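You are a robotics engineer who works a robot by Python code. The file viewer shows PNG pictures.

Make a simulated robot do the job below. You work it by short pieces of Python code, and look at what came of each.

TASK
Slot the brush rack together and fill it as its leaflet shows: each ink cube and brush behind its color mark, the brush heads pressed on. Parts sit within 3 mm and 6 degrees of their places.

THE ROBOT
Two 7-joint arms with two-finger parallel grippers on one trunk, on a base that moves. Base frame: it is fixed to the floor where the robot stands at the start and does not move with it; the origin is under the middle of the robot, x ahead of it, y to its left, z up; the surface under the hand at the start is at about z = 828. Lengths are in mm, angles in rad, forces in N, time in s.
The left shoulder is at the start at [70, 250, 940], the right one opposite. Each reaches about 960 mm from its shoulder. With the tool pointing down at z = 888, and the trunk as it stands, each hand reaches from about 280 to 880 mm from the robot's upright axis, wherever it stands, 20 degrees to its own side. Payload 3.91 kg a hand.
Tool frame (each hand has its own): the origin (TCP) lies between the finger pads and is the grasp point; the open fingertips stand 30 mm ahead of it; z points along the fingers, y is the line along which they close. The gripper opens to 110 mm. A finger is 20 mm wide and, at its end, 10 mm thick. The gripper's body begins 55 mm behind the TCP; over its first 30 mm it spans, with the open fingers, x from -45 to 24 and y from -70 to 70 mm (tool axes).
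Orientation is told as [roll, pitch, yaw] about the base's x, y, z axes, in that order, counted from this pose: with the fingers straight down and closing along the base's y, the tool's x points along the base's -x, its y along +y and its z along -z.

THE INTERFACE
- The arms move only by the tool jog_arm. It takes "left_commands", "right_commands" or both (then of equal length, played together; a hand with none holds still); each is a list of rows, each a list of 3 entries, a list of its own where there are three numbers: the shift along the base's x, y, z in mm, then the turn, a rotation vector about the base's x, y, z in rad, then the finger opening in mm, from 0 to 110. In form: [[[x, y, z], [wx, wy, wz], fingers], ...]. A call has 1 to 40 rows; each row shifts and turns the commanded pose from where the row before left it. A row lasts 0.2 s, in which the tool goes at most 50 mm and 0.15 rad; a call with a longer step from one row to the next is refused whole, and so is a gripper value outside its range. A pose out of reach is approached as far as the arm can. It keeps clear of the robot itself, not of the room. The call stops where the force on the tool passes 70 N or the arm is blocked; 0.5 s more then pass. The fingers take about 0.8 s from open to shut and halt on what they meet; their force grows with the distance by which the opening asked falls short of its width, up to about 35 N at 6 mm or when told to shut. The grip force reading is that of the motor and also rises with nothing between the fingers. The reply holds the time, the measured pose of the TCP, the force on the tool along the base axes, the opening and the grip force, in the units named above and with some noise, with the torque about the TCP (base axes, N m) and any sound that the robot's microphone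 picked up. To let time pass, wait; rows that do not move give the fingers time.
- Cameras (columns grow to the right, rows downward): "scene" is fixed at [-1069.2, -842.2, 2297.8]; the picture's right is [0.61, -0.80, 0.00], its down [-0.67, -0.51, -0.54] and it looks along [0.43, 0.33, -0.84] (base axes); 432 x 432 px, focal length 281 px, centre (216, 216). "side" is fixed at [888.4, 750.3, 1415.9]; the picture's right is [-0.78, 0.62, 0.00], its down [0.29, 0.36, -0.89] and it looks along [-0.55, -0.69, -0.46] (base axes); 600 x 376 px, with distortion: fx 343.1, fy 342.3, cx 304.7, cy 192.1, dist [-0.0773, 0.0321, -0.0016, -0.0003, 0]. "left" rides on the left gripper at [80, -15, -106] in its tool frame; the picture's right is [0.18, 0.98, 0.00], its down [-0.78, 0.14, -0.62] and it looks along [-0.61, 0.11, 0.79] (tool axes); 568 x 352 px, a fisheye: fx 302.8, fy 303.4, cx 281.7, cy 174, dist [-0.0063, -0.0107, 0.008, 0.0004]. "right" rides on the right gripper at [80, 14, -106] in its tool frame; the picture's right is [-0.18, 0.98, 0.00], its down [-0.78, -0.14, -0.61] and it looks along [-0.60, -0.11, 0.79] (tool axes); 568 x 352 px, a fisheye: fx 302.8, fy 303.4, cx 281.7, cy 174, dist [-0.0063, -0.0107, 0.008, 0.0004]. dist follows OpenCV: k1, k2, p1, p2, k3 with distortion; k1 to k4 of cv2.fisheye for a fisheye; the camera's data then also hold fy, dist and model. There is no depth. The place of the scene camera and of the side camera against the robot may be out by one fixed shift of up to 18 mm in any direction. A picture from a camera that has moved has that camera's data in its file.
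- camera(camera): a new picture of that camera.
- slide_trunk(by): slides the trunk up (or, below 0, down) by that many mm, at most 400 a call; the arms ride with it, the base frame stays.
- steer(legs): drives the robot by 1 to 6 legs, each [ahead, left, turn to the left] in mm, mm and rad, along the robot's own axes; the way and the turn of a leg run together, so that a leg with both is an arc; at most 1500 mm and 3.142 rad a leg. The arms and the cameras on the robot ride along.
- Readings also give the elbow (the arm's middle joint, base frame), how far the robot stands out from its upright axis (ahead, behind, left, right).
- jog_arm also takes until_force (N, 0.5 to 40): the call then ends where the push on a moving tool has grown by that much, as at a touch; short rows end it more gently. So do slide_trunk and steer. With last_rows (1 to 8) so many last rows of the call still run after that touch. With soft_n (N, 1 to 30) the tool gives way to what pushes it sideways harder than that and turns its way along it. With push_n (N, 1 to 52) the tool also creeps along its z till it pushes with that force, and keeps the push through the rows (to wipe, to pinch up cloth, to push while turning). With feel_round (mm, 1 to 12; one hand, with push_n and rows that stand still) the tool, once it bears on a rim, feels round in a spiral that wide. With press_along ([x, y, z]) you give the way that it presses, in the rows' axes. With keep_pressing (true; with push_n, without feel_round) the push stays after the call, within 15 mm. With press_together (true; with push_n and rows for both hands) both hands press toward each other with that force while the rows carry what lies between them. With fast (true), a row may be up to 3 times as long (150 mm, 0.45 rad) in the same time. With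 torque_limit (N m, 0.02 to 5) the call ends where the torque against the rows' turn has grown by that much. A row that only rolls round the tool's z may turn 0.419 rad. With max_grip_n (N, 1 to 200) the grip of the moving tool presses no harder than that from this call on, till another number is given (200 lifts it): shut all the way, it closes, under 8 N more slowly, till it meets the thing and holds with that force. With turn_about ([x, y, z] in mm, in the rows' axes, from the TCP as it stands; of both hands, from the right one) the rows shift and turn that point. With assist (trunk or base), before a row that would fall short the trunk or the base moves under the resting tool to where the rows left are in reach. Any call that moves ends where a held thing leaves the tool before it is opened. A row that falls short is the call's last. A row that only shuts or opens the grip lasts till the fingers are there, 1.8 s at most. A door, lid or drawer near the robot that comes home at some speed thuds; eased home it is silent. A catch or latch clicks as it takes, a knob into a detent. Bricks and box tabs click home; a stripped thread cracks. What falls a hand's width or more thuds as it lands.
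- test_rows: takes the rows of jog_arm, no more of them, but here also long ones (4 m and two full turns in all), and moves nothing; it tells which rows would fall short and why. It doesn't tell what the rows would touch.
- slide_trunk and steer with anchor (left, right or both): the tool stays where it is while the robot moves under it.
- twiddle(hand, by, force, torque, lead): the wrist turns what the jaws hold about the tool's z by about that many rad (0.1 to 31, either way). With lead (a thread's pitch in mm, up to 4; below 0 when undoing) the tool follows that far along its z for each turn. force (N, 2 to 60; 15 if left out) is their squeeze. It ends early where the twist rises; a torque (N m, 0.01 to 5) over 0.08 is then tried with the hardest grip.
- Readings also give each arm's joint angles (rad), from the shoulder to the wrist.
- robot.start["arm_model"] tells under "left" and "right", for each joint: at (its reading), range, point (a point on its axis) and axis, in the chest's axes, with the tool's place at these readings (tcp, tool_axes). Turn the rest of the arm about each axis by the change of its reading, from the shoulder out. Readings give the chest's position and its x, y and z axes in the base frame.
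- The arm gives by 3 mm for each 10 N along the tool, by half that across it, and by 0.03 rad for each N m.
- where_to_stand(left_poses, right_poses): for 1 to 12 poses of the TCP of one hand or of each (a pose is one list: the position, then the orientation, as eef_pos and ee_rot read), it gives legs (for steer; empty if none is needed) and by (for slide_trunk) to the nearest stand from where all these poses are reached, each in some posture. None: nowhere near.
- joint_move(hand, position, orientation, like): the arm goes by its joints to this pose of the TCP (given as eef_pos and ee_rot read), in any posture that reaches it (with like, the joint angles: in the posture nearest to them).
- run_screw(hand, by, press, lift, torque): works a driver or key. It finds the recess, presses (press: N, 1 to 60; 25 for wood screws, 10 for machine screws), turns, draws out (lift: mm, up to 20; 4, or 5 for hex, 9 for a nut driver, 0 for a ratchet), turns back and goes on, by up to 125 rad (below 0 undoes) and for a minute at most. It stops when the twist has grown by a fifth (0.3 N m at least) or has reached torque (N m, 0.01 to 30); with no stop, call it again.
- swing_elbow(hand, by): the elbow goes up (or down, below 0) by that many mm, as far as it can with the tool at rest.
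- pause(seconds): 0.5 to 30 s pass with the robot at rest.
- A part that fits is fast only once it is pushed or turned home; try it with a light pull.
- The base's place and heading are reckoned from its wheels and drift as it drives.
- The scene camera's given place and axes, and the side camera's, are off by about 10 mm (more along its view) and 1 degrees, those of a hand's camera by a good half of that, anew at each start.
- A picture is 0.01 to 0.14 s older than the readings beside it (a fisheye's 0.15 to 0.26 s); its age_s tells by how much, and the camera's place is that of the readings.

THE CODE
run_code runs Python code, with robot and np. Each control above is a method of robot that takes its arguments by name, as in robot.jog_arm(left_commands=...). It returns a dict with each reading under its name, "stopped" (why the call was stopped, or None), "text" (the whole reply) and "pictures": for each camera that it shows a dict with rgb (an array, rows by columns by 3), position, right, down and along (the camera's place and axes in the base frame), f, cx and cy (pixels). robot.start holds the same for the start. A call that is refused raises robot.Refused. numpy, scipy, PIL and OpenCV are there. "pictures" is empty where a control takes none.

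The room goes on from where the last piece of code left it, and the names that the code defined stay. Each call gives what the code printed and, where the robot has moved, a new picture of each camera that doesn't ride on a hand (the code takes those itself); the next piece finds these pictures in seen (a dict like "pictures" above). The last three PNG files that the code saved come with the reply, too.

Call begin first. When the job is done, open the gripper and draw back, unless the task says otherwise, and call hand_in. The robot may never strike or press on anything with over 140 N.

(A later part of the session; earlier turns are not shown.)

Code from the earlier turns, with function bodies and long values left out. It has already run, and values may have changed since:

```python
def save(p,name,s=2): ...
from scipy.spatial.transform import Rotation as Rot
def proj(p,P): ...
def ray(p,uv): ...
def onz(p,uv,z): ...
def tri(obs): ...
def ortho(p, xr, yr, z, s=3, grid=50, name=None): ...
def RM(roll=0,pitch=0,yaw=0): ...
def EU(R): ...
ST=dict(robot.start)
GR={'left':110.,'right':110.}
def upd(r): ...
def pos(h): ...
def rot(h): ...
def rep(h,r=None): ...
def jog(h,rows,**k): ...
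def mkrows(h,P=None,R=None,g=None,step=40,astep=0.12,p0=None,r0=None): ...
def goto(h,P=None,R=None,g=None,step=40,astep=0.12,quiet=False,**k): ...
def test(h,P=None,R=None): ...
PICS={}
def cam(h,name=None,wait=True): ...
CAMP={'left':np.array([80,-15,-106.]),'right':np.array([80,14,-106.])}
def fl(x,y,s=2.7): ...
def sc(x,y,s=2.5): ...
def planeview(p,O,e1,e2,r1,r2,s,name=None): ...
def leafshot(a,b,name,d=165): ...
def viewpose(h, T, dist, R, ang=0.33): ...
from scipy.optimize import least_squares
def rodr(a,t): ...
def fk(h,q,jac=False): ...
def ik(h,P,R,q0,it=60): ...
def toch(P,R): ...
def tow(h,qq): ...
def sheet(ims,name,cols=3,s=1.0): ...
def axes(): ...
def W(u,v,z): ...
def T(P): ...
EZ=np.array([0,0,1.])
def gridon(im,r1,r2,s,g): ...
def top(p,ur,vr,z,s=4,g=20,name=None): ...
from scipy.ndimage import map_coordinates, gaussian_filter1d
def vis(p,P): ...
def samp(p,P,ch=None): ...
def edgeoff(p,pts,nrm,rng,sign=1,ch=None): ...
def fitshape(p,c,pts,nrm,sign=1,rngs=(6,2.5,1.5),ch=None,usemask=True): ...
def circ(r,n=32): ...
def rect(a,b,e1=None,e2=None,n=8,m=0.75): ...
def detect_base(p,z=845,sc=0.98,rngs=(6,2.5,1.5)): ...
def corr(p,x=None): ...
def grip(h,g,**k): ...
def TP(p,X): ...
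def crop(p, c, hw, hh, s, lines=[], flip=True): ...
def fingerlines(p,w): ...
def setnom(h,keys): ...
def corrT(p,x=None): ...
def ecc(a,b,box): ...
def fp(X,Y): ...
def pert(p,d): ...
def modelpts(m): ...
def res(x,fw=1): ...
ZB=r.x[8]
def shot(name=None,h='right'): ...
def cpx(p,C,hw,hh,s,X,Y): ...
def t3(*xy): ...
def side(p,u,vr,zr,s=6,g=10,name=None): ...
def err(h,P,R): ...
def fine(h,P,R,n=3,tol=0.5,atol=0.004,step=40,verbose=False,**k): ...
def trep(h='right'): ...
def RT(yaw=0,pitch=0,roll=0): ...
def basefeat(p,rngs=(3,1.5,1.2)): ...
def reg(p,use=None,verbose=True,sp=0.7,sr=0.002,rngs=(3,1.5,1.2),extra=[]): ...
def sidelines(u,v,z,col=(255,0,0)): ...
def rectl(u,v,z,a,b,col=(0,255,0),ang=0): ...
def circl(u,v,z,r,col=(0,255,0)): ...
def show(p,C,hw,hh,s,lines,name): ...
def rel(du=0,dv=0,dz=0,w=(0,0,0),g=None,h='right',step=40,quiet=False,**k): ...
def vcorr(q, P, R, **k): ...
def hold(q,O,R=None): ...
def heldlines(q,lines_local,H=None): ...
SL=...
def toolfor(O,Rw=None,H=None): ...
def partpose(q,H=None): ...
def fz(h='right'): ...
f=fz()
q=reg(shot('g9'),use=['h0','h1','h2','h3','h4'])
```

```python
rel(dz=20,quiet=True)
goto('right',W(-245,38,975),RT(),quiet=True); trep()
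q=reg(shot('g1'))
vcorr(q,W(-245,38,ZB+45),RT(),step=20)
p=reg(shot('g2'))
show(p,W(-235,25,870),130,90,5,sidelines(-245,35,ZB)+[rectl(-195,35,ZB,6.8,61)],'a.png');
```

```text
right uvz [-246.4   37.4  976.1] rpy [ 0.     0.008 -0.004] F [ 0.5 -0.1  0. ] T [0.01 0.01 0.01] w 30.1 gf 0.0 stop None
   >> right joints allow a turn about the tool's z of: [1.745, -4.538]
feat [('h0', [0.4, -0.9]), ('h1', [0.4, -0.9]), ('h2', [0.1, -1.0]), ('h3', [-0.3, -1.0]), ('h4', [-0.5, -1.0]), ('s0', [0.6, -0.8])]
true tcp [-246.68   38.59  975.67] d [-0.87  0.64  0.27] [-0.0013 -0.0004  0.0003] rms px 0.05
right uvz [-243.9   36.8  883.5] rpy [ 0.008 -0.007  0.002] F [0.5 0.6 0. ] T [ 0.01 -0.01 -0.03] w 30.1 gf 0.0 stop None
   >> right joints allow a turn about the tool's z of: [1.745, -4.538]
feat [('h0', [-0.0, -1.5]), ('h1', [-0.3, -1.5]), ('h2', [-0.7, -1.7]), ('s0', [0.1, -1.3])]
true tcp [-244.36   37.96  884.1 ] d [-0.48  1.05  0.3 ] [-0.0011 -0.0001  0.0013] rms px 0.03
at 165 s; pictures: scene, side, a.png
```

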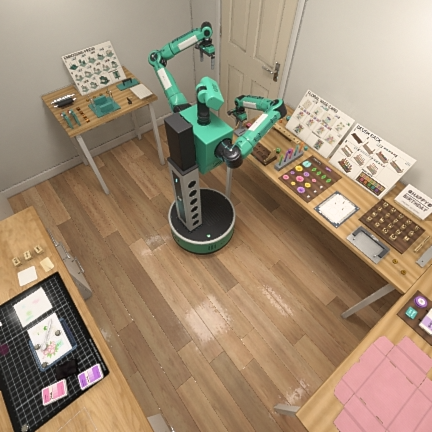

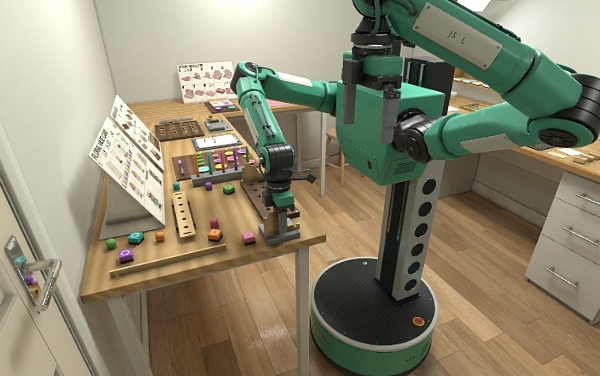

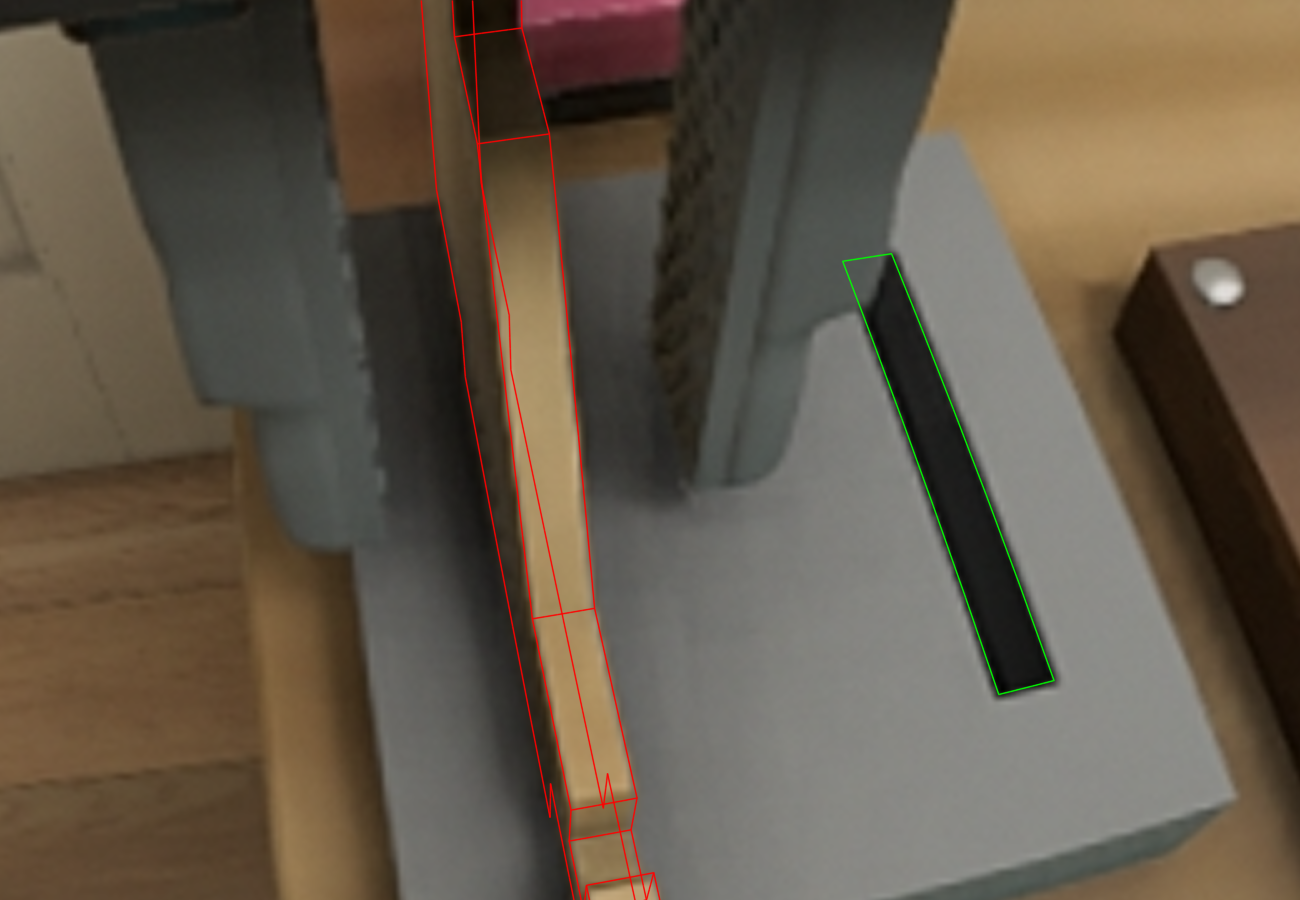

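```python
CMD={h:[pos(h),rot(h)] for h in('left','right')}
CMD['right'][1]=RT(0,-0.002,0.003)
def jog(h,rows,**k):
    rows=[[[float(x) for x in a],[float(x) for x in b],float(g)] for a,b,g in rows]
    r=upd(robot.jog_arm(**{h+'_commands':rows},**k)); GR[h]=rows[-1][2]
    P,R=CMD[h]
    for a,b,g in rows: P=P+a; R=Rot.from_rotvec(b).as_matrix()@R
    d=pos(h)-P; w=Rot.from_matrix(rot(h)@R.T).as_rotvec()
    turned=np.linalg.norm(np.sum([b for a,b,g in rows],0))>1e-6
    P=pos(h) if (r['stopped'] or np.linalg.norm(d)>4) else P+0.35*d
    R=rot(h) if np.linalg.norm(w)>0.025 else Rot.from_rotvec(w*(0.25 if turned else 0.05)).as_matrix()@R
    CMD[h]=[P,R]
    return r
def resync():
    for h in CMD: CMD[h]=[pos(h),rot(h)]
def mkrows(h,P=None,R=None,g=None,step=40,astep=0.12,p0=None,r0=None):
    if np.linalg.norm(CMD[h][0]-pos(h))>6 or Rot.from_matrix(rot(h)@CMD[h][1].T).magnitude()>0.03: CMD[h]=[pos(h),rot(h)]
    p0=CMD[h][0] if p0 is None else p0; r0=CMD[h][1] if r0 is None else r0
    d=np.zeros(3) if P is None else np.asarray(P,float)-p0
    w=np.zeros(3) if R is None else Rot.from_matrix(R@r0.T).as_rotvec()
    n=int(max(1,np.ceil(np.linalg.norm(d)/step),np.ceil(np.linalg.norm(w)/astep)))
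    g=GR[h] if g is None else g
    return [[(d/n).tolist(),(w/n).tolist(),float(g)] for _ in range(n)]
def vcorr(q,P,R,**k):
    d=T(P)-T(q['tcp']); w=0.5*Rot.from_matrix(R@q['R'].T).as_rotvec()
    if np.linalg.norm(w)<0.002: w=np.zeros(3)
    return rel(*d,w=w,**k)
_trep=trep
def trep(h='right'):
    ST['text']='\n'.join(l for l in ST.get('text','').split('\n') if 'joints allow' not in l and not l.startswith('stopped in row')); 
    s=ST.get('stopped'); ST['stopped']=s[:90] if s else s; _trep(h); ST['stopped']=s
rel(-0.6,0,0,w=(-0.004*np.array([*axes()[1]])+0.003*-axes()[0]),g=12)
rel(g=0)
p=reg(shot('g3')); HOLD=hold(p,W(-245,35,ZB)); print(HOLD[0])
im1=show(p,W(-235,25,870),70,90,5,sidelines(-245,35,ZB),None)
rel(dz=20,step=4,until_force=15)
if not ST['stopped']: 
    rel(dz=20,step=10)
    P,R=toolfor(W(-135,0,ZB+40)); goto('right',P,R,quiet=True)
    P,R=toolfor(W(-135,0,ZB+22)); goto('right',P,R,quiet=True); trep()
    q=reg(shot('g5'),use=['h0','h1','h2','h3']); print(partpose(q))
    im2=show(q,W(-125,0,870),90,90,5,heldlines(q,SL)+[rectl(-135,0,ZB,6.8,61)],None); sheet([im1,im2],'a.png',2)
```

```text
right uvz [-245.1   37.   883.8] rpy [ 0.    -0.001  0.005] F [-0.3 -0.4 -0.2] T [ 0.01 -0.01  0.  ] w 11.9 gf 0.0 stop None
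right uvz [-245.1   37.3  883.9] rpy [ 0.    -0.001  0.005] F [-0.5  0.3  0.5] T [-0.01  0.04  0.01] w 5.1 gf 35.5 stop None
feat [('h0', [-1.3, -1.4]), ('h1', [-1.8, -1.3]), ('h2', [-2.3, -1.4]), ('s0', [-1.0, -1.2])]
true tcp [-245.05   38.16  884.64] d [0.17 0.89 0.84] [-0.0013  0.0002 -0.0002] rms px 0.05
[ 3.21690814  0.02187234 45.30542502]
right uvz [-245.5   37.4  903.6] rpy [ 0.    -0.001  0.005] F [-0.  -0.2 -0.5] T [ 0.02  0.01 -0.02] w 5.1 gf 34.9 stop None
right uvz [-244.9   36.8  924.5] rpy [0.    0.001 0.005] F [-0.2  0.8 -0.3] T [ 0.04 -0.01 -0.03] w 5.1 gf 34.9 stop None
right uvz [-133.7    2.9  906.9] rpy [-0.001 -0.003  0.005] F [-0.2 -0.6  1.1] T [0.04 0.02 0.02] w 5.1 gf 35.1 stop None
feat [('h0', [0.7, 0.2]), ('h2', [0.1, 0.2]), ('h3', [-0.2, 0.1])]
true tcp [-134.54    2.34  907.85] d [-0.82 -0.56  0.55] [-0.001   0.0005 -0.0002] rms px 0.07
(array([-134.5 ,   -0.75,   23.2 ]), array([ 0.0017,  0.0002, -0.    ]))
at 171 s; pictures: scene, side, a.png
```

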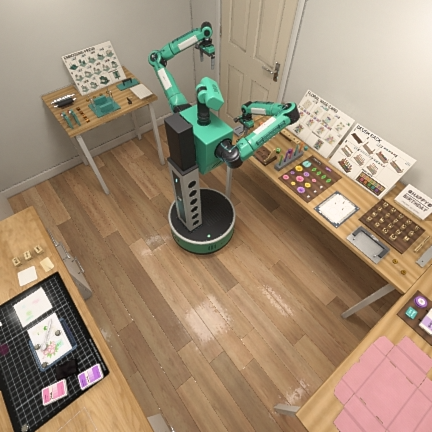

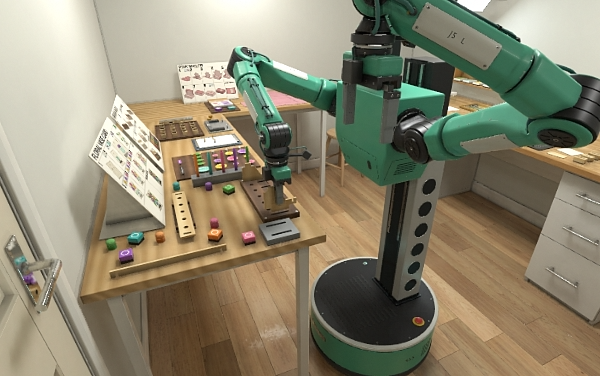

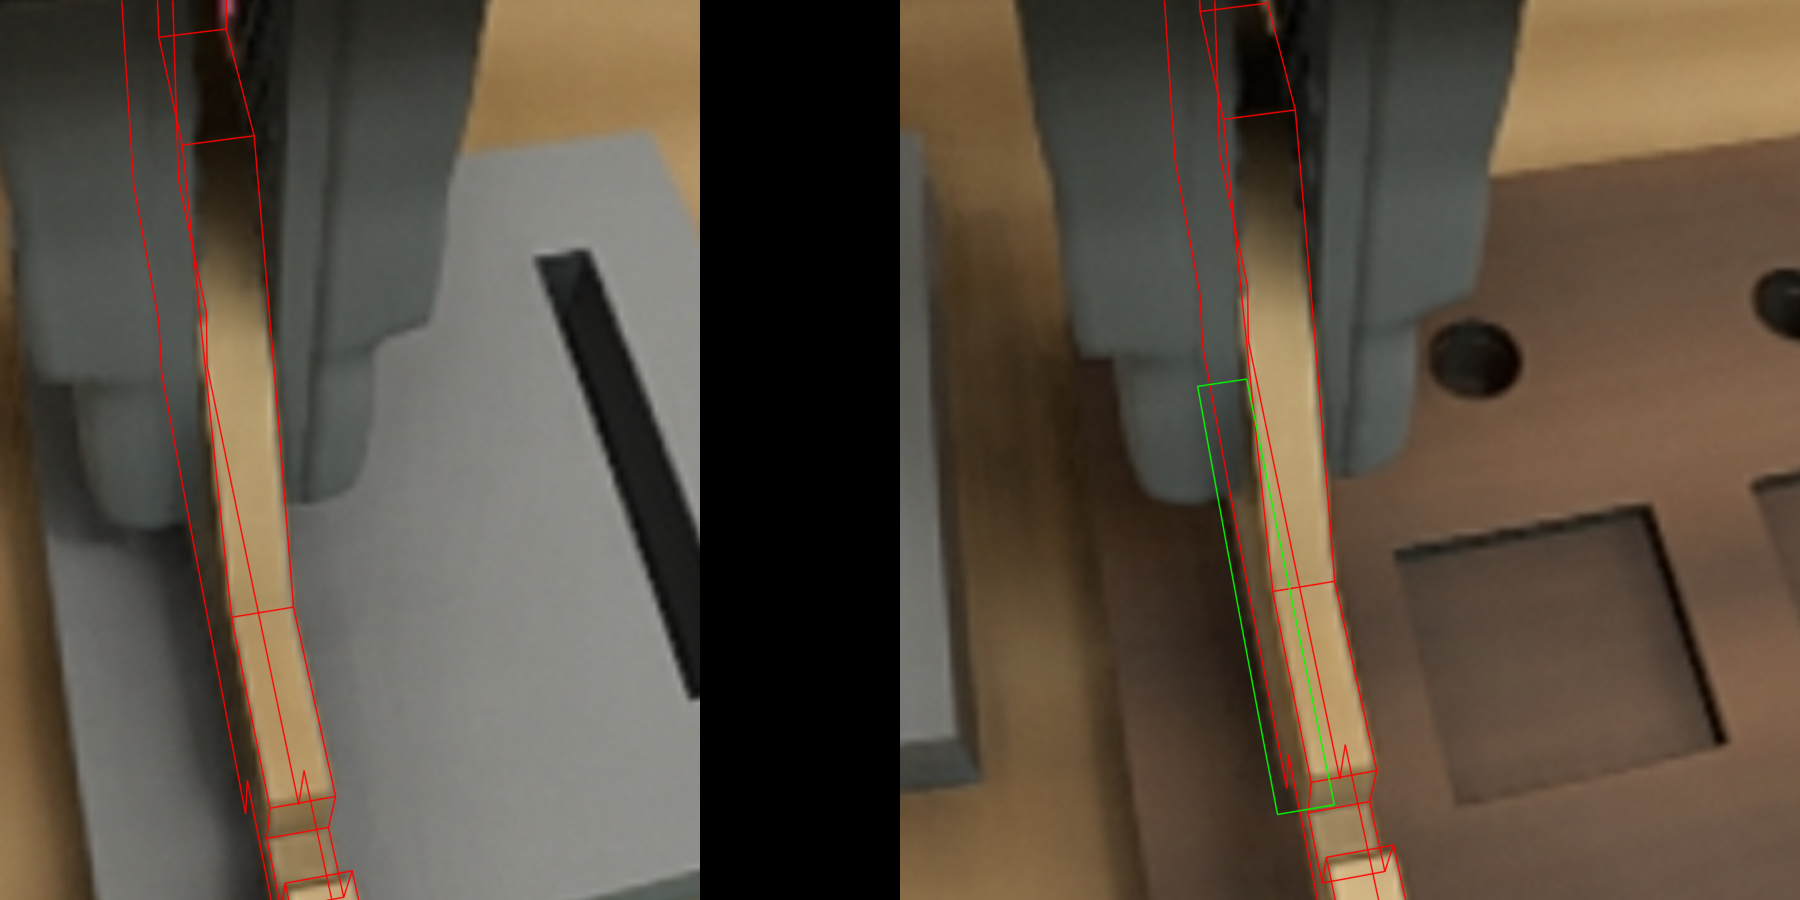

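```python
rel(-0.5,0.8,-5)
r=rel(dz=-20,step=1.5,until_force=6)
q=reg(shot('g6'),use=['h0','h1','h2','h3']); pp=partpose(q); print(pp)
if pp[0][2]<3:
    rel(dz=-9,step=1,until_force=22); print(fz())
    q=reg(shot('g6'),use=['h0','h1','h2','h3']); pp=partpose(q); print(pp)
    show(q,W(-125,0,870),90,90,5,heldlines(q,SL)+[rectl(-135,0,ZB,6.8,61)],'a.png')
```

```text
right uvz [-135.     4.9  903.2] rpy [ 0.    -0.003  0.005] F [ 0.1 -0.2 -0.6] T [0.04 0.02 0.01] w 5.1 gf 35.1 stop None
right uvz [-135.6    4.6  896.3] rpy [0.002 0.001 0.006] F [-1.2 -1.9  0.9] T [-0.1   0.08  0.03] w 5.1 gf 35.4 stop stopped in row 7 (right hand): the force on the tool changed by as much as was asked; the 
feat [('h0', [-0.7, -0.2]), ('h2', [-1.4, -0.2]), ('h3', [-2.0, -0.3])]
true tcp [-135.3     4.19  897.19] d [ 0.31 -0.39  0.89] [-0.0015  0.0004 -0.0006] rms px 0.04
(array([-135.32,    0.93,   12.56]), array([-0.0022,  0.0017,  0.0006]))
at 173 s; pictures: scene, side
```

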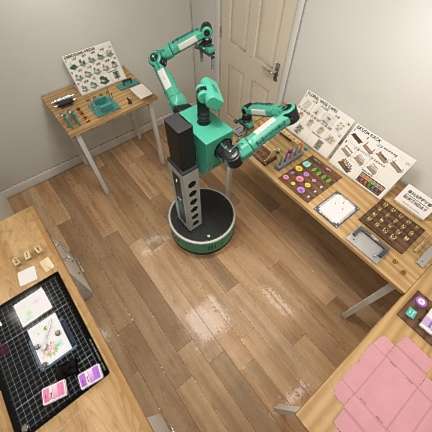

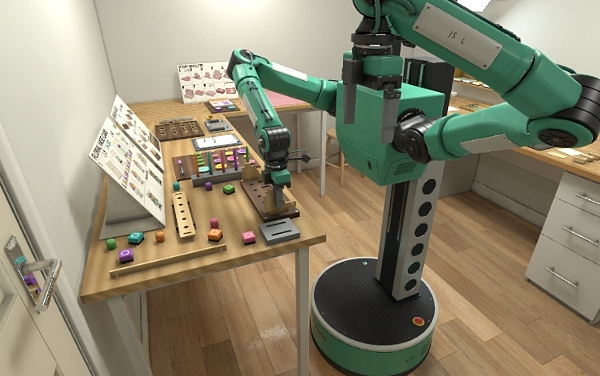

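```python
rel(0.1,-0.9,0.5)
r=rel(dz=-16,step=1.5,until_force=6)
q=reg(shot('g6'),use=['h0','h1','h2','h3']); pp=partpose(q); print(pp)
if pp[0][2]<3:
    rel(dz=-9,step=1,until_force=22); print(fz())
    q=reg(shot('g6'),use=['h0','h1','h2','h3']); pp=partpose(q); print(pp)
show(q,W(-125,0,870),90,90,5,heldlines(q,SL)+[rectl(-135,0,ZB,6.8,61)],'a.png');
```

```text
right uvz [-135.5    4.6  896.3] rpy [0.    0.001 0.005] F [ 0.4 -1.6 -0.9] T [-0.05  0.01  0.  ] w 5.1 gf 34.9 stop None
right uvz [-134.6    2.9  883.9] rpy [ 0.    -0.001  0.005] F [ 0.3 -0.5 -0.4] T [-0.06  0.03  0.  ] w 5.1 gf 34.7 stop stopped in row 11 (right hand): the force on the tool changed by as much as was asked; the
feat [('h2', [-0.5, -1.1]), ('h3', [-0.9, -1.2])]
true tcp [-134.68    3.43  884.48] d [-0.04  0.56  0.48] [-0.0009 -0.0001  0.0008] rms px 0.04
(array([-134.65,    0.27,   -0.16]), array([0.0001, 0.0005, 0.001 ]))
right uvz [-134.8    2.8  883.9] rpy [-0.001 -0.001  0.005] F [ 0.4 -1.6  2.2] T [-0.07 -0.05  0.  ] w 5.1 gf 35.1 stop stopped in row 9 (right hand): the force on the tool changed by as much as was asked; the 
[ 0.6 -1.3  2. ]
feat [('h0', [-0.3, -0.8]), ('h2', [-0.5, -1.2]), ('h3', [-0.9, -1.2])]
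true tcp [-134.72    3.4   884.2 ] d [0.11 0.58 0.3 ] [-0.0011  0.      0.0014] rms px 0.06
(array([-134.67,    0.24,   -0.44]), array([0.0001, 0.0002, 0.0016]))
at 181 s; pictures: scene, side, a.png
```

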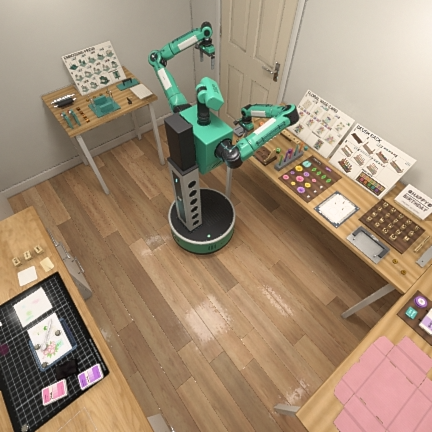

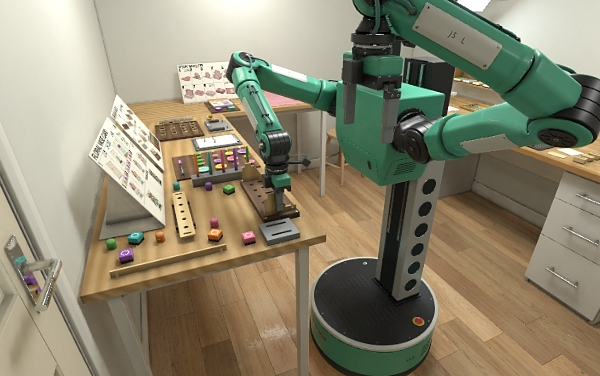

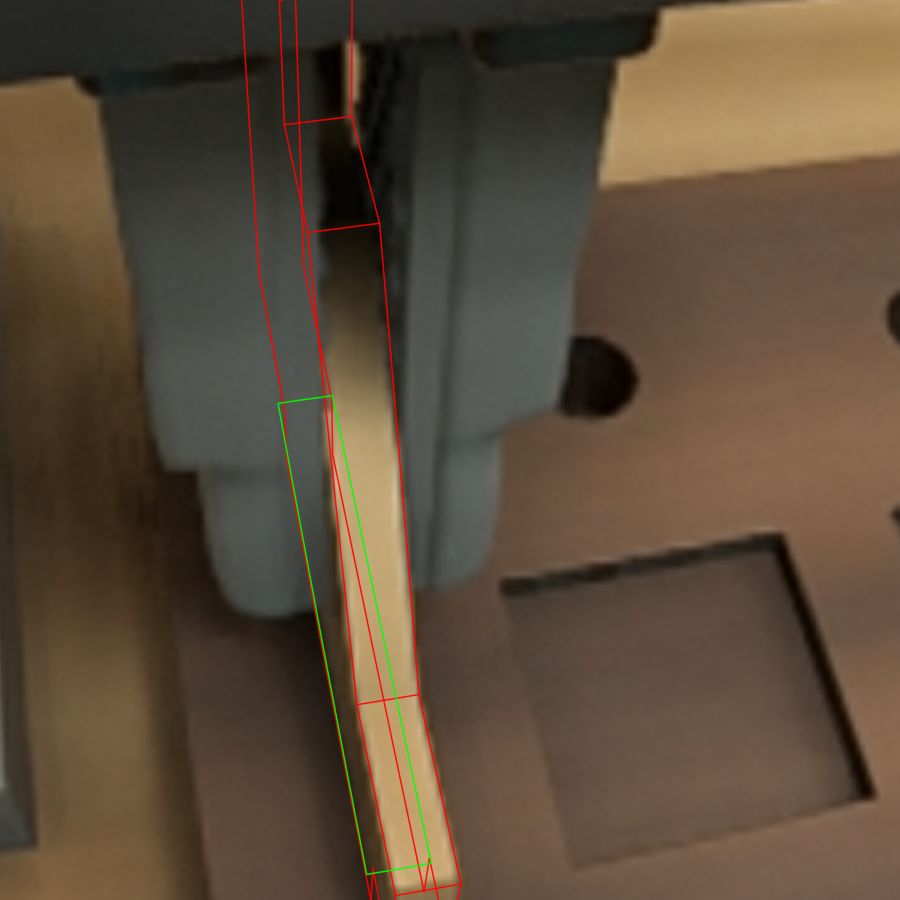

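```python
rel(g=30,quiet=True); rel(dz=90,step=25)
goto('right',W(-60,-30,985),RT(0,-0.15),g=110,quiet=True)
q=reg(shot('k0'),use=['h0','h1','h2','h3','h4'])
ln=sidelines(135,0,ZB)+sidelines(-135,0,ZB)
show(q,W(0,0,860),200,90,4,ln,'a.png')
q=reg(PICS['c11']); top(q,(-75,75),(-45,45),ZB,9,10,'b.png')
goto('right',W(108,75,930),RT(0,-0.1),quiet=True); k1=reg(shot('k1'),use=[])
goto('right',W(40,114,930),RT(-np.pi/2,-0.3),quiet=True); k2=reg(shot('k2'),use=['h0','h1','h2','h3','h4'])
sheet([show(k,W(108,114,838),55,55,7,[],None) for k in(k1,k2)],'c.png',2)
```

```text
right uvz [-134.6    7.7  973.3] rpy [-0.001 -0.001  0.003] F [ 0.2 -0.   0.4] T [ 0.    0.   -0.02] w 30.2 gf 0.0 stop None
feat [('h0', [-0.2, 0.4]), ('h1', [0.0, 0.3]), ('h2', [0.3, 0.2]), ('h3', [0.4, 0.4]), ('h4', [0.5, 0.1])]
true tcp [-60.53 -32.81 985.28] d [ 0.06  0.17 -0.72] [-0.      0.0001  0.0006] rms px 0.06
feat [('h0', [0.7, -1.3]), ('h1', [0.6, -1.2]), ('h2', [0.4, -1.2]), ('h3', [0.3, -1.3]), ('h4', [0.0, -1.3]), ('s0', [0.6, -0.9]), ('s1', [0.1, -1.3])]
true tcp [   5.25   -2.58 1003.17] d [-0.4   0.78  0.57] [-0.0004 -0.0012  0.0009] rms px 0.07
feat []
feat [('h2', [0.3, -0.4]), ('h3', [0.5, -0.4]), ('h4', [0.7, -0.5])]
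true tcp [ 39.18 110.65 930.27] d [-0.12  0.11 -0.43] [ 0.0005 -0.0005  0.0002] rms px 0.03
at 191 s; pictures: scene, side, a.png, b.png, c.png
```

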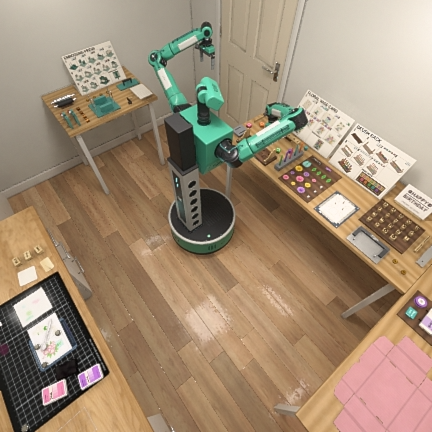

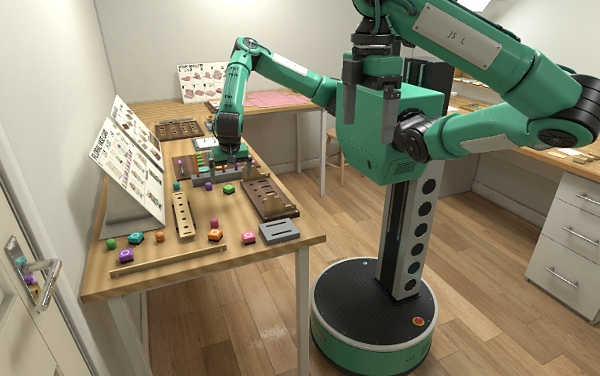

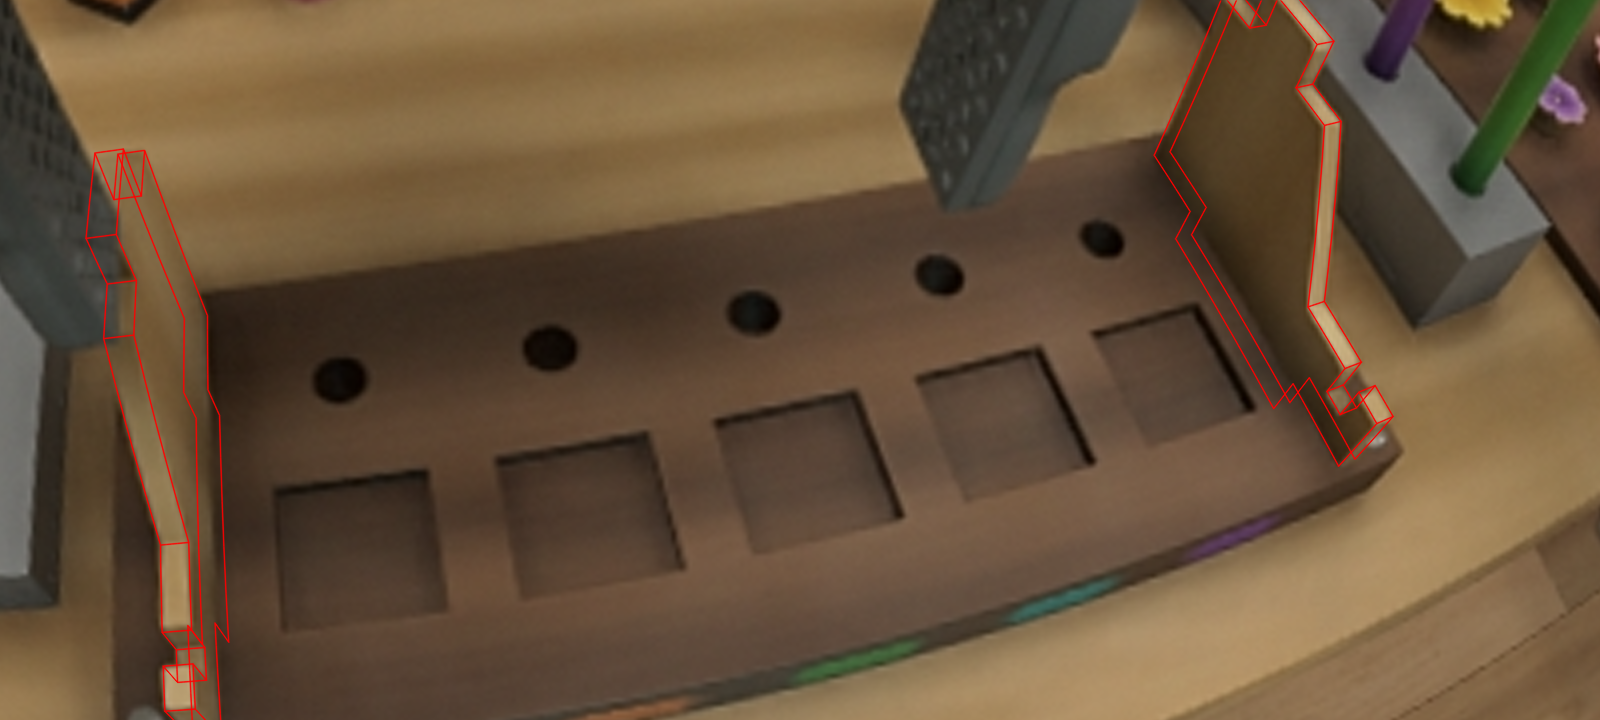

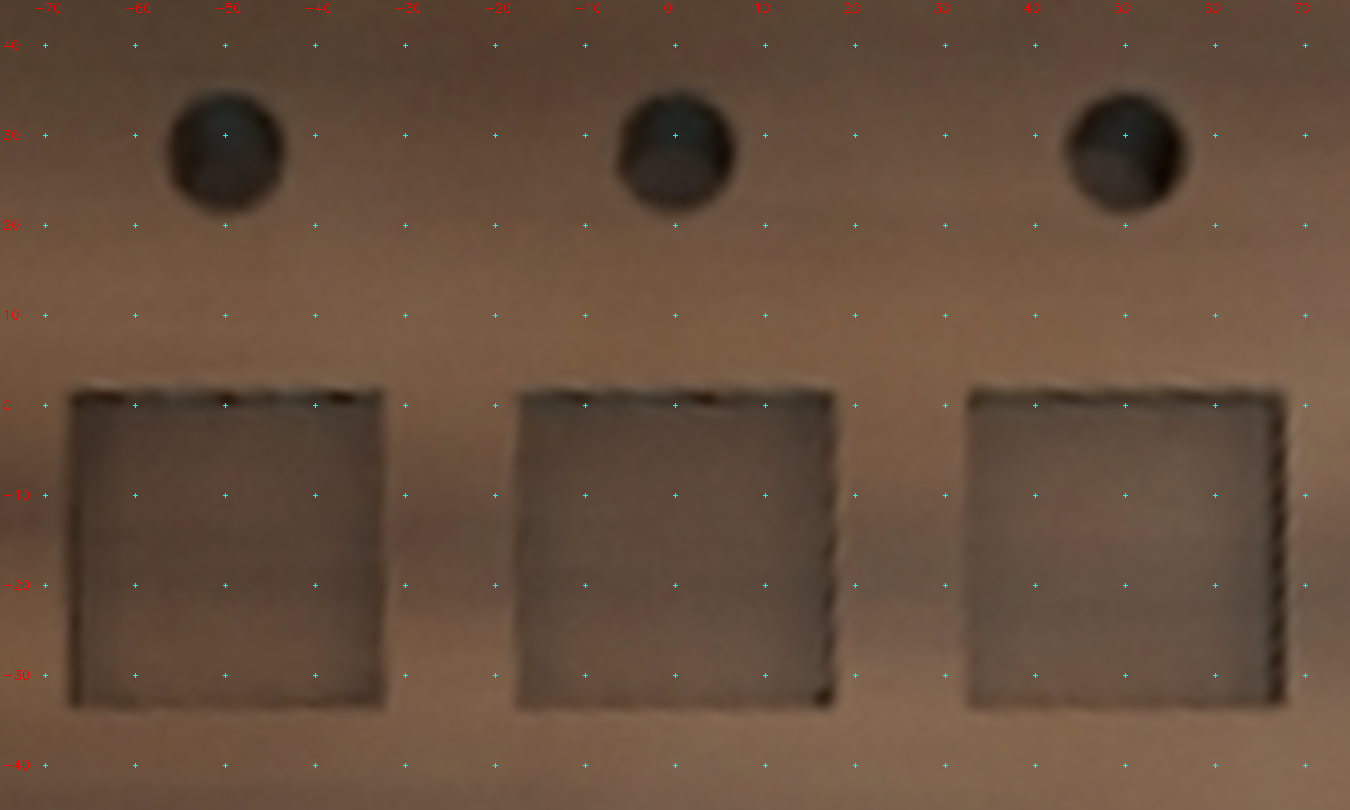

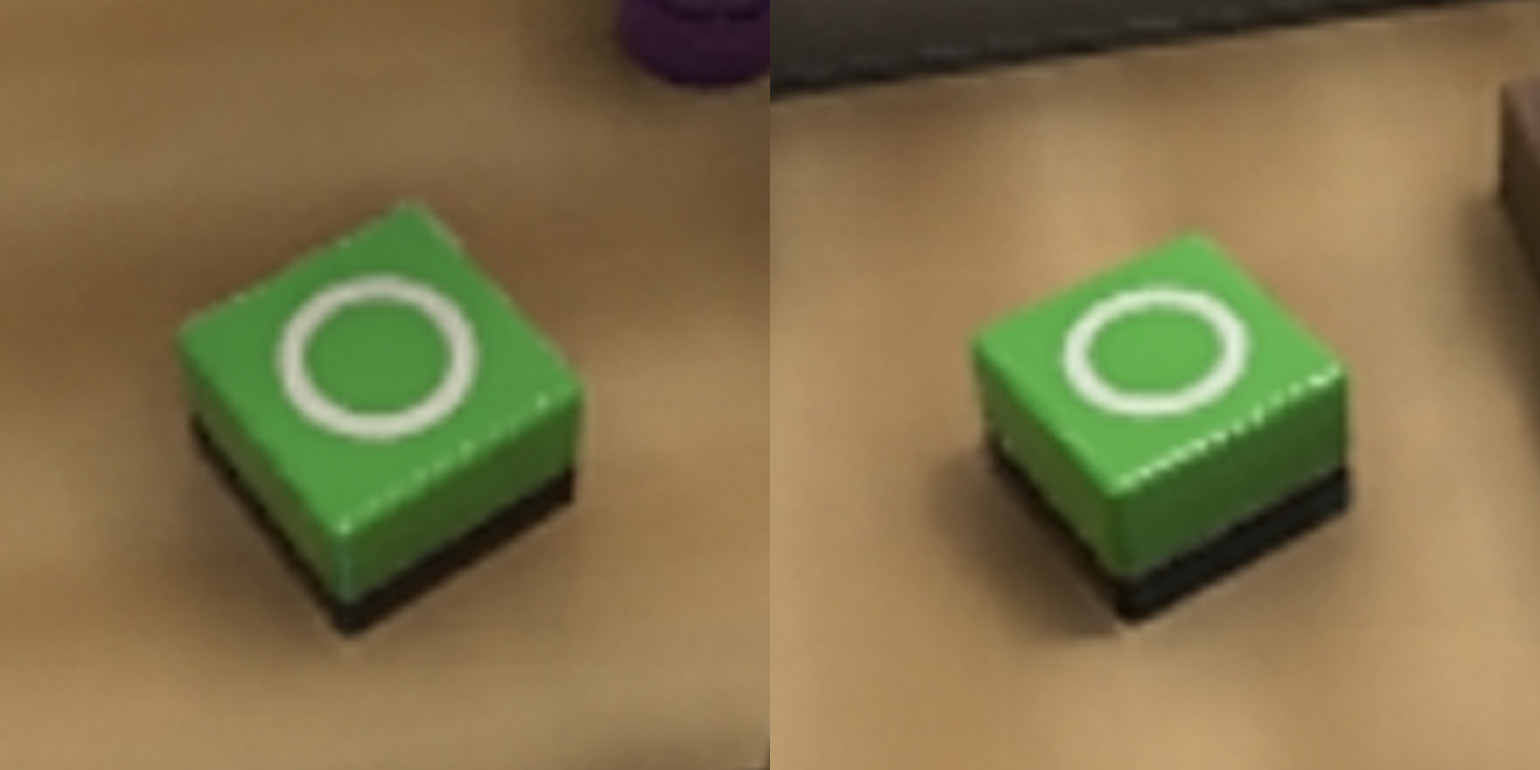

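```python
ZT=ZB-16
OB={}
def box(n,u0,u1,v0,v1,z0,z1): OB[n]=('b',np.array([u0,v0,z0]),np.array([u1,v1,z1]))
def cyl(n,u,v,r,z0,z1): OB[n]=('c',u,v,r,z0,z1)
box('table',-272,1800,-105,545,700,ZT); box('base',-155,155,-60,60,ZT,ZB); box('sstand',-265,-175,-15,85,ZT,ZB)
for s,n in((-1,'L'),(1,'R')):
    u=135*s; box('side%s_tab'%n,u-3,u+3,17,39,ZB,ZB+74); box('side%s_hi'%n,u-3,u+3,4,52,ZB,ZB+60); box('side%s_lo'%n,u-3,u+3,-56,4,ZB,ZB+20)
    for i in range(4): box('side%s_sl%d'%(n,i),u-3,u+3,-20+6*i,4,ZB,ZB+30+10*i)
box('bstand',203,250,-20,235,ZT,856)
for n,v in zip(('green','purple','pink','teal','orange'),(6,56,106,156,206)): cyl('brush_'+n,226,v,7,ZT,944)
CUBES={'pink':(-221,127,0),'orange':(-170,214,0.7),'green':(108,114,0.45),'teal':(-93,433,-0.58),'purple':(-171,458,0)}
HEADS={'pink':(-104,202),'orange':(-115,361),'green':(-98,492),'teal':(212,285),'purple':(161,176)}
for n,(u,v,a) in CUBES.items(): cyl('cube_'+n,u,v,24,ZT,847)
for n,(u,v) in HEADS.items(): cyl('head_'+n,u,v,13,ZT,856)
box('rail',-237,-230,193,495,ZT,847); box('topbar',-151,151,264,310,ZT,847); box('rest',-95,95,255,320,ZT,840)
box('flowers',275,560,-70,240,ZT,860); box('wall',-2000,2000,548,700,0,2500)
OB['leaf']=('l',)
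def sdist(o,X):
    if o[0]=='b':
        d=np.maximum(o[1]-X,X-o[2]); return np.linalg.norm(np.maximum(d,0),axis=-1)+np.minimum(d.max(-1),0)
    if o[0]=='c':
        d=np.stack([np.hypot(X[:,0]-o[1],X[:,1]-o[2])-o[3],np.maximum(o[4]-X[:,2],X[:,2]-o[5])],-1); return np.linalg.norm(np.maximum(d,0),axis=-1)+np.minimum(d.max(-1),0)
    v0=345-0.03*(np.clip(X[:,0],-52,380)+52)
    a=-(X[:,1]-v0)*0.866+(X[:,2]-ZT)*0.5
    d=np.stack([np.maximum(a,X[:,2]-1088),-54-X[:,0]],-1); return np.linalg.norm(np.maximum(d,0),axis=-1)+np.minimum(d.max(-1),0)
def boxpts(lo,hi,st=6):
    ax=[np.linspace(a,b,max(2,int(np.ceil((b-a)/st))+1)) for a,b in zip(lo,hi)]
    G=np.stack(np.meshgrid(*ax,indexing='ij'),-1).reshape(-1,3); m=((G==np.array(lo))|(G==np.array(hi))).any(1); return G[m]
HELDPTS={'right':None,'left':None}
def gpts(w,h='right'):
    f=np.r_[boxpts((-10,w/2,8),(10,w/2+11,30),5),boxpts((-10,w/2,-55),(10,w/2+17,8),6)]
    d={'finger':np.r_[f,f*[1,-1,1]],'body':np.r_[boxpts((-45,-70,-85),(24,70,-55)),boxpts((-50,-72,-125),(30,72,-85),9),boxpts((-50,-50,-240),(50,50,-125),14)],'cam':boxpts((24,CAMP[h][1]-25,-135),(105,CAMP[h][1]+25,-88),8)}
    if HELDPTS[h] is not None: d['held']=HELDPTS[h]
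    return d
def clear(h,P1,R1,w=None,P0=None,R0_=None,skip=(),n=None):
    P0=pos(h) if P0 is None else P0; R0_=rot(h) if R0_ is None else R0_; w=ST[h+'_gripper_width'] if w is None else w
    wv=Rot.from_matrix(R1@R0_.T).as_rotvec(); n=n or int(2+np.linalg.norm(P1-P0)/6+np.linalg.norm(wv)/0.06)
    out={}
    for part,G in gpts(w,h).items():
        X=np.concatenate([T(P0+(P1-P0)*s+G@(Rot.from_rotvec(wv*s).as_matrix()@R0_).T) for s in np.linspace(0,1,n)])
        lo=X.min(0)-25;hi=X.max(0)+25
        for k,o in OB.items():
            if any(k.startswith(s) for s in skip): continue
            if o[0]=='b' and ((o[1]>hi).any() or (o[2]<lo).any()): continue
            if o[0]=='c' and (o[5]<lo[2] or o[1]+o[3]<lo[0] or o[1]-o[3]>hi[0] or o[2]+o[3]<lo[1] or o[2]-o[3]>hi[1]): continue
            out[part+':'+k]=round(float(sdist(o,X).min()),1)
    return sorted(out.items(),key=lambda t:t[1])[:4]
def go(P,R,g=None,h='right',m=6,skip=(),step=40,quiet=True,chk=True,**k):
    P=np.asarray(P,float); w=max(ST[h+'_gripper_width'],g or 0)
    c=clear(h,P,R,w,skip=skip)
    if c and c[0][1]<m: raise Exception('too close %s'%c)
    if chk:
        t=robot.test_rows(**{h+'_commands':mkrows(h,P,R,g,max(step,40))[:40]})['text']
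        if 'every row' not in t: raise Exception(t[:400])
    r=goto(h,P,R,g,step=step,quiet=True,**k)
    if r['stopped'] or not quiet or 'out of reach' in r['text']: trep(h)
    return r
print(clear('right',W(108,75,930),RT(0,-0.1),110,W(-60,-30,985),RT(0,-0.15)))
def ring(p,c,rngs=(3,1.5,1)):
    # white ring: centre-line of the bright band
    c=np.array(c,float); rad=9.5; pts,N=circ(1.,36)
    for rng in rngs:
        t=np.arange(-rng-1.5,rng+1.51,0.1); S=samp(p,c+N[:,None]*(rad+t)[None,:,None],ch=None)
        g=p['rgb'].astype(float).min(2); uv=proj(p,c+N[:,None]*(rad+t)[None,:,None]); S=map_coordinates(g,[uv[...,1],uv[...,0]],order=3,mode='nearest')
        S=gaussian_filter1d(S,7,axis=1,mode='nearest'); o=t[S.argmax(1)]
        Am=np.c_[N[:,:2],np.ones(36)]; r=least_squares(lambda x:Am@x-o,np.zeros(3),loss='cauchy',f_scale=0.3); c[:2]+=r.x[:2]; rad+=r.x[2]
    return c,rad,np.median(np.abs(r.fun))
o=[]
for k in (k1,k2,reg(PICS['c11'],verbose=False),reg(PICS['c0'],verbose=False),reg(PICS['c2'],verbose=False),reg(PICS['c8'],verbose=False)):
    c,rad,e=ring(k,W(108,114,846),(5,2,1)); o.append((k,proj(k,c))); print(np.round(T(c),2),round(rad,2),round(e,2))
X,e=tri(o); print(T(X),e)
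sheet([top(k,(78,138),(84,144),X[2],12,10) for k in(k1,k2)],'a.png',2)
```

```text
[('finger:sideR_tab', 3.2), ('finger:sideR_hi', 7.8), ('finger:sideR_sl3', 37.4), ('finger:sideR_sl2', 42.9)]
[107.08 112.3  846.  ] 9.07 0.01
[105.34 113.78 846.  ] 9.06 0.02
[107.14 111.82 846.  ] 9.08 0.02
[107.07 112.48 846.  ] 9.08 0.02
[107.81 112.41 846.  ] 9.12 0.03
[107.63 113.22 846.  ] 9.11 0.03
[107.89371624 113.51827262 843.89638199] [array([-0.9, -0.2]), array([-0.1,  0.2]), array([0.2, 0.1]), array([0.1, 0.1]), array([-0.1,  0.2]), array([ 0.2, -0.3])]
at 191 s; pictures: a.png
```

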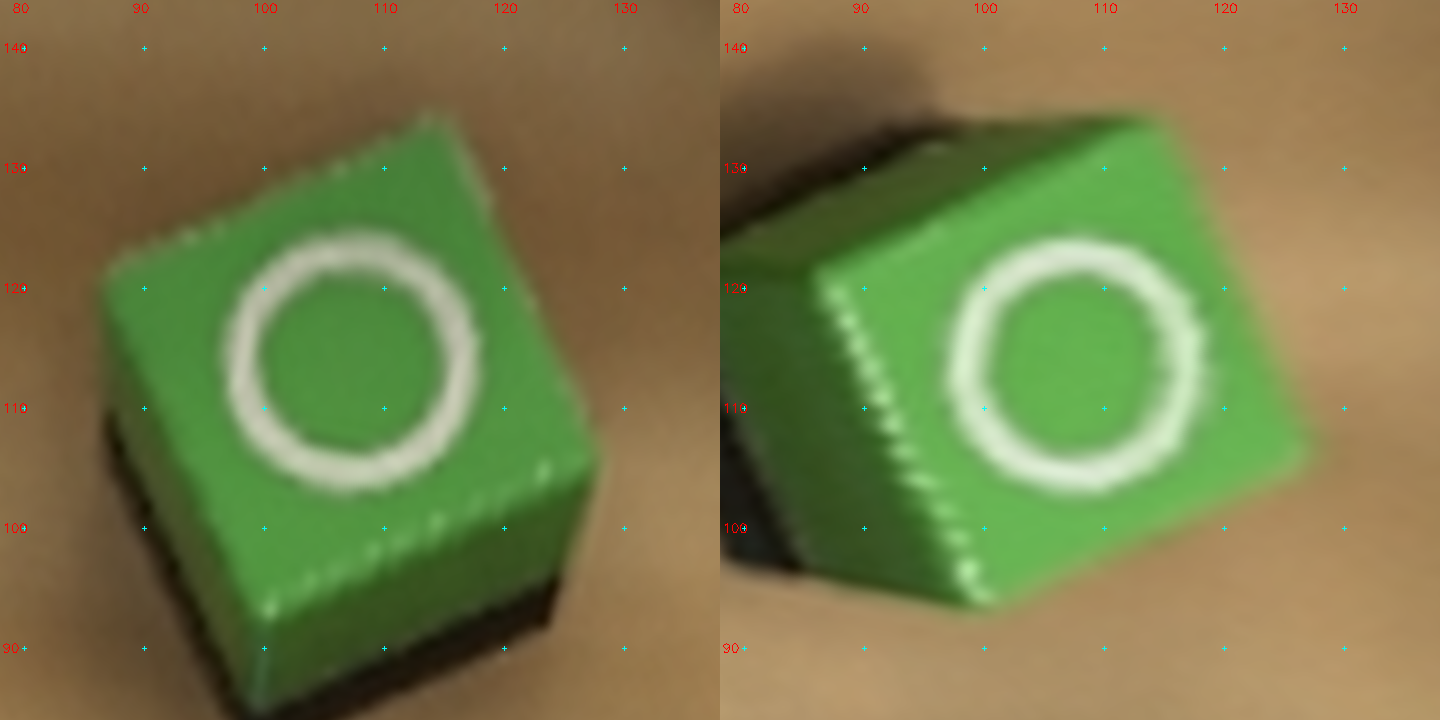

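```python
ZC=843.8
from scipy.spatial import ConvexHull
def boxcorn(c,a,s=32,hh=20):
    U,V=axes(); e1=np.cos(a)*U+np.sin(a)*V; e2=-np.sin(a)*U+np.cos(a)*V
    return np.array([c+x*s/2*e1+y*s/2*e2-z*hh*EZ for z in(0,1) for x,y in((-1,-1),(1,-1),(1,1),(-1,1))])
def colsamp(p,uv): return np.stack([map_coordinates(p['rgb'][...,i].astype(float),[uv[...,1],uv[...,0]],order=1,mode='nearest') for i in range(3)],-1)
def silscore(p,C,d=0.9):
    uv=proj(p,C); hl=ConvexHull(uv).vertices; sc=0
    for i,j in zip(hl,np.roll(hl,-1)):
        L=np.linalg.norm(uv[i]-uv[j]); 
        if abs(C[i][2]-C[j][2])>5: continue
        pts=proj(p,C[i]+np.linspace(.12,.88,14)[:,None]*(C[j]-C[i])); t=(uv[j]-uv[i])/L; n=np.array([t[1],-t[0]])
        sc+=np.sqrt(np.linalg.norm(colsamp(p,pts+n*d)-colsamp(p,pts-n*d),axis=1)).mean()
    return sc
def cubefit(p,u,v,a=None,z=None,rngs=(5,2,1)):
    c,rad,e=ring(p,W(u,v,ZC if z is None else z),rngs)
    As=np.arange(-np.pi/4,np.pi/4,0.01) if a is None else a+np.arange(-0.15,0.15,0.005)
    sc=gaussian_filter1d([silscore(p,boxcorn(c,a_)) for a_ in As],1.5,mode='nearest')
    return T(c),As[np.argmax(sc)],rad,e
def cubel(t,a,col=(255,0,0),s=32,hh=20):
    C=boxcorn(W(*t),a,s,hh); return [(C[[0,1,2,3,0]],col),(C[[4,5,6,7,4]],col)]+[(C[[i,i+4]],col) for i in range(4)]
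ims=[]
for k,n in((k1,'green'),(k2,'green'),(PICS['v1'],'orange'),(PICS['v3'],'teal'),(PICS['v3'],'purple'),(reg(PICS['c9'],verbose=False),'pink')):
    t,a,rad,e=cubefit(k,*CUBES[n][:2]); print(n,np.round(t,1),round(a,3),round(rad,2),round(e,2)); CUBES[n]=(t[0],t[1],a)
    d=np.linalg.norm(k['position']-W(*t)); hw=7500/d
    ims.append(show(k,W(*t)-[0,0,8],hw*1.3,hw*1.3,190/hw,cubel(t,a),None))
sheet(ims,'a.png',3)
```

```text
green [107.3 113.9 843.8] 0.425 9.19 0.01
green [107.7 113.6 843.8] 0.595 9.19 0.02
orange [-170.   214.6  843.8] -0.695 9.17 0.01
teal [-91.5 434.7 843.8] -0.575 9.11 0.09
purple [-171.1  459.6  843.8] -0.055 9.14 0.05
pink [-221.8  128.3  843.8] -0.175 9.19 0.09
at 191 s; pictures: a.png
```

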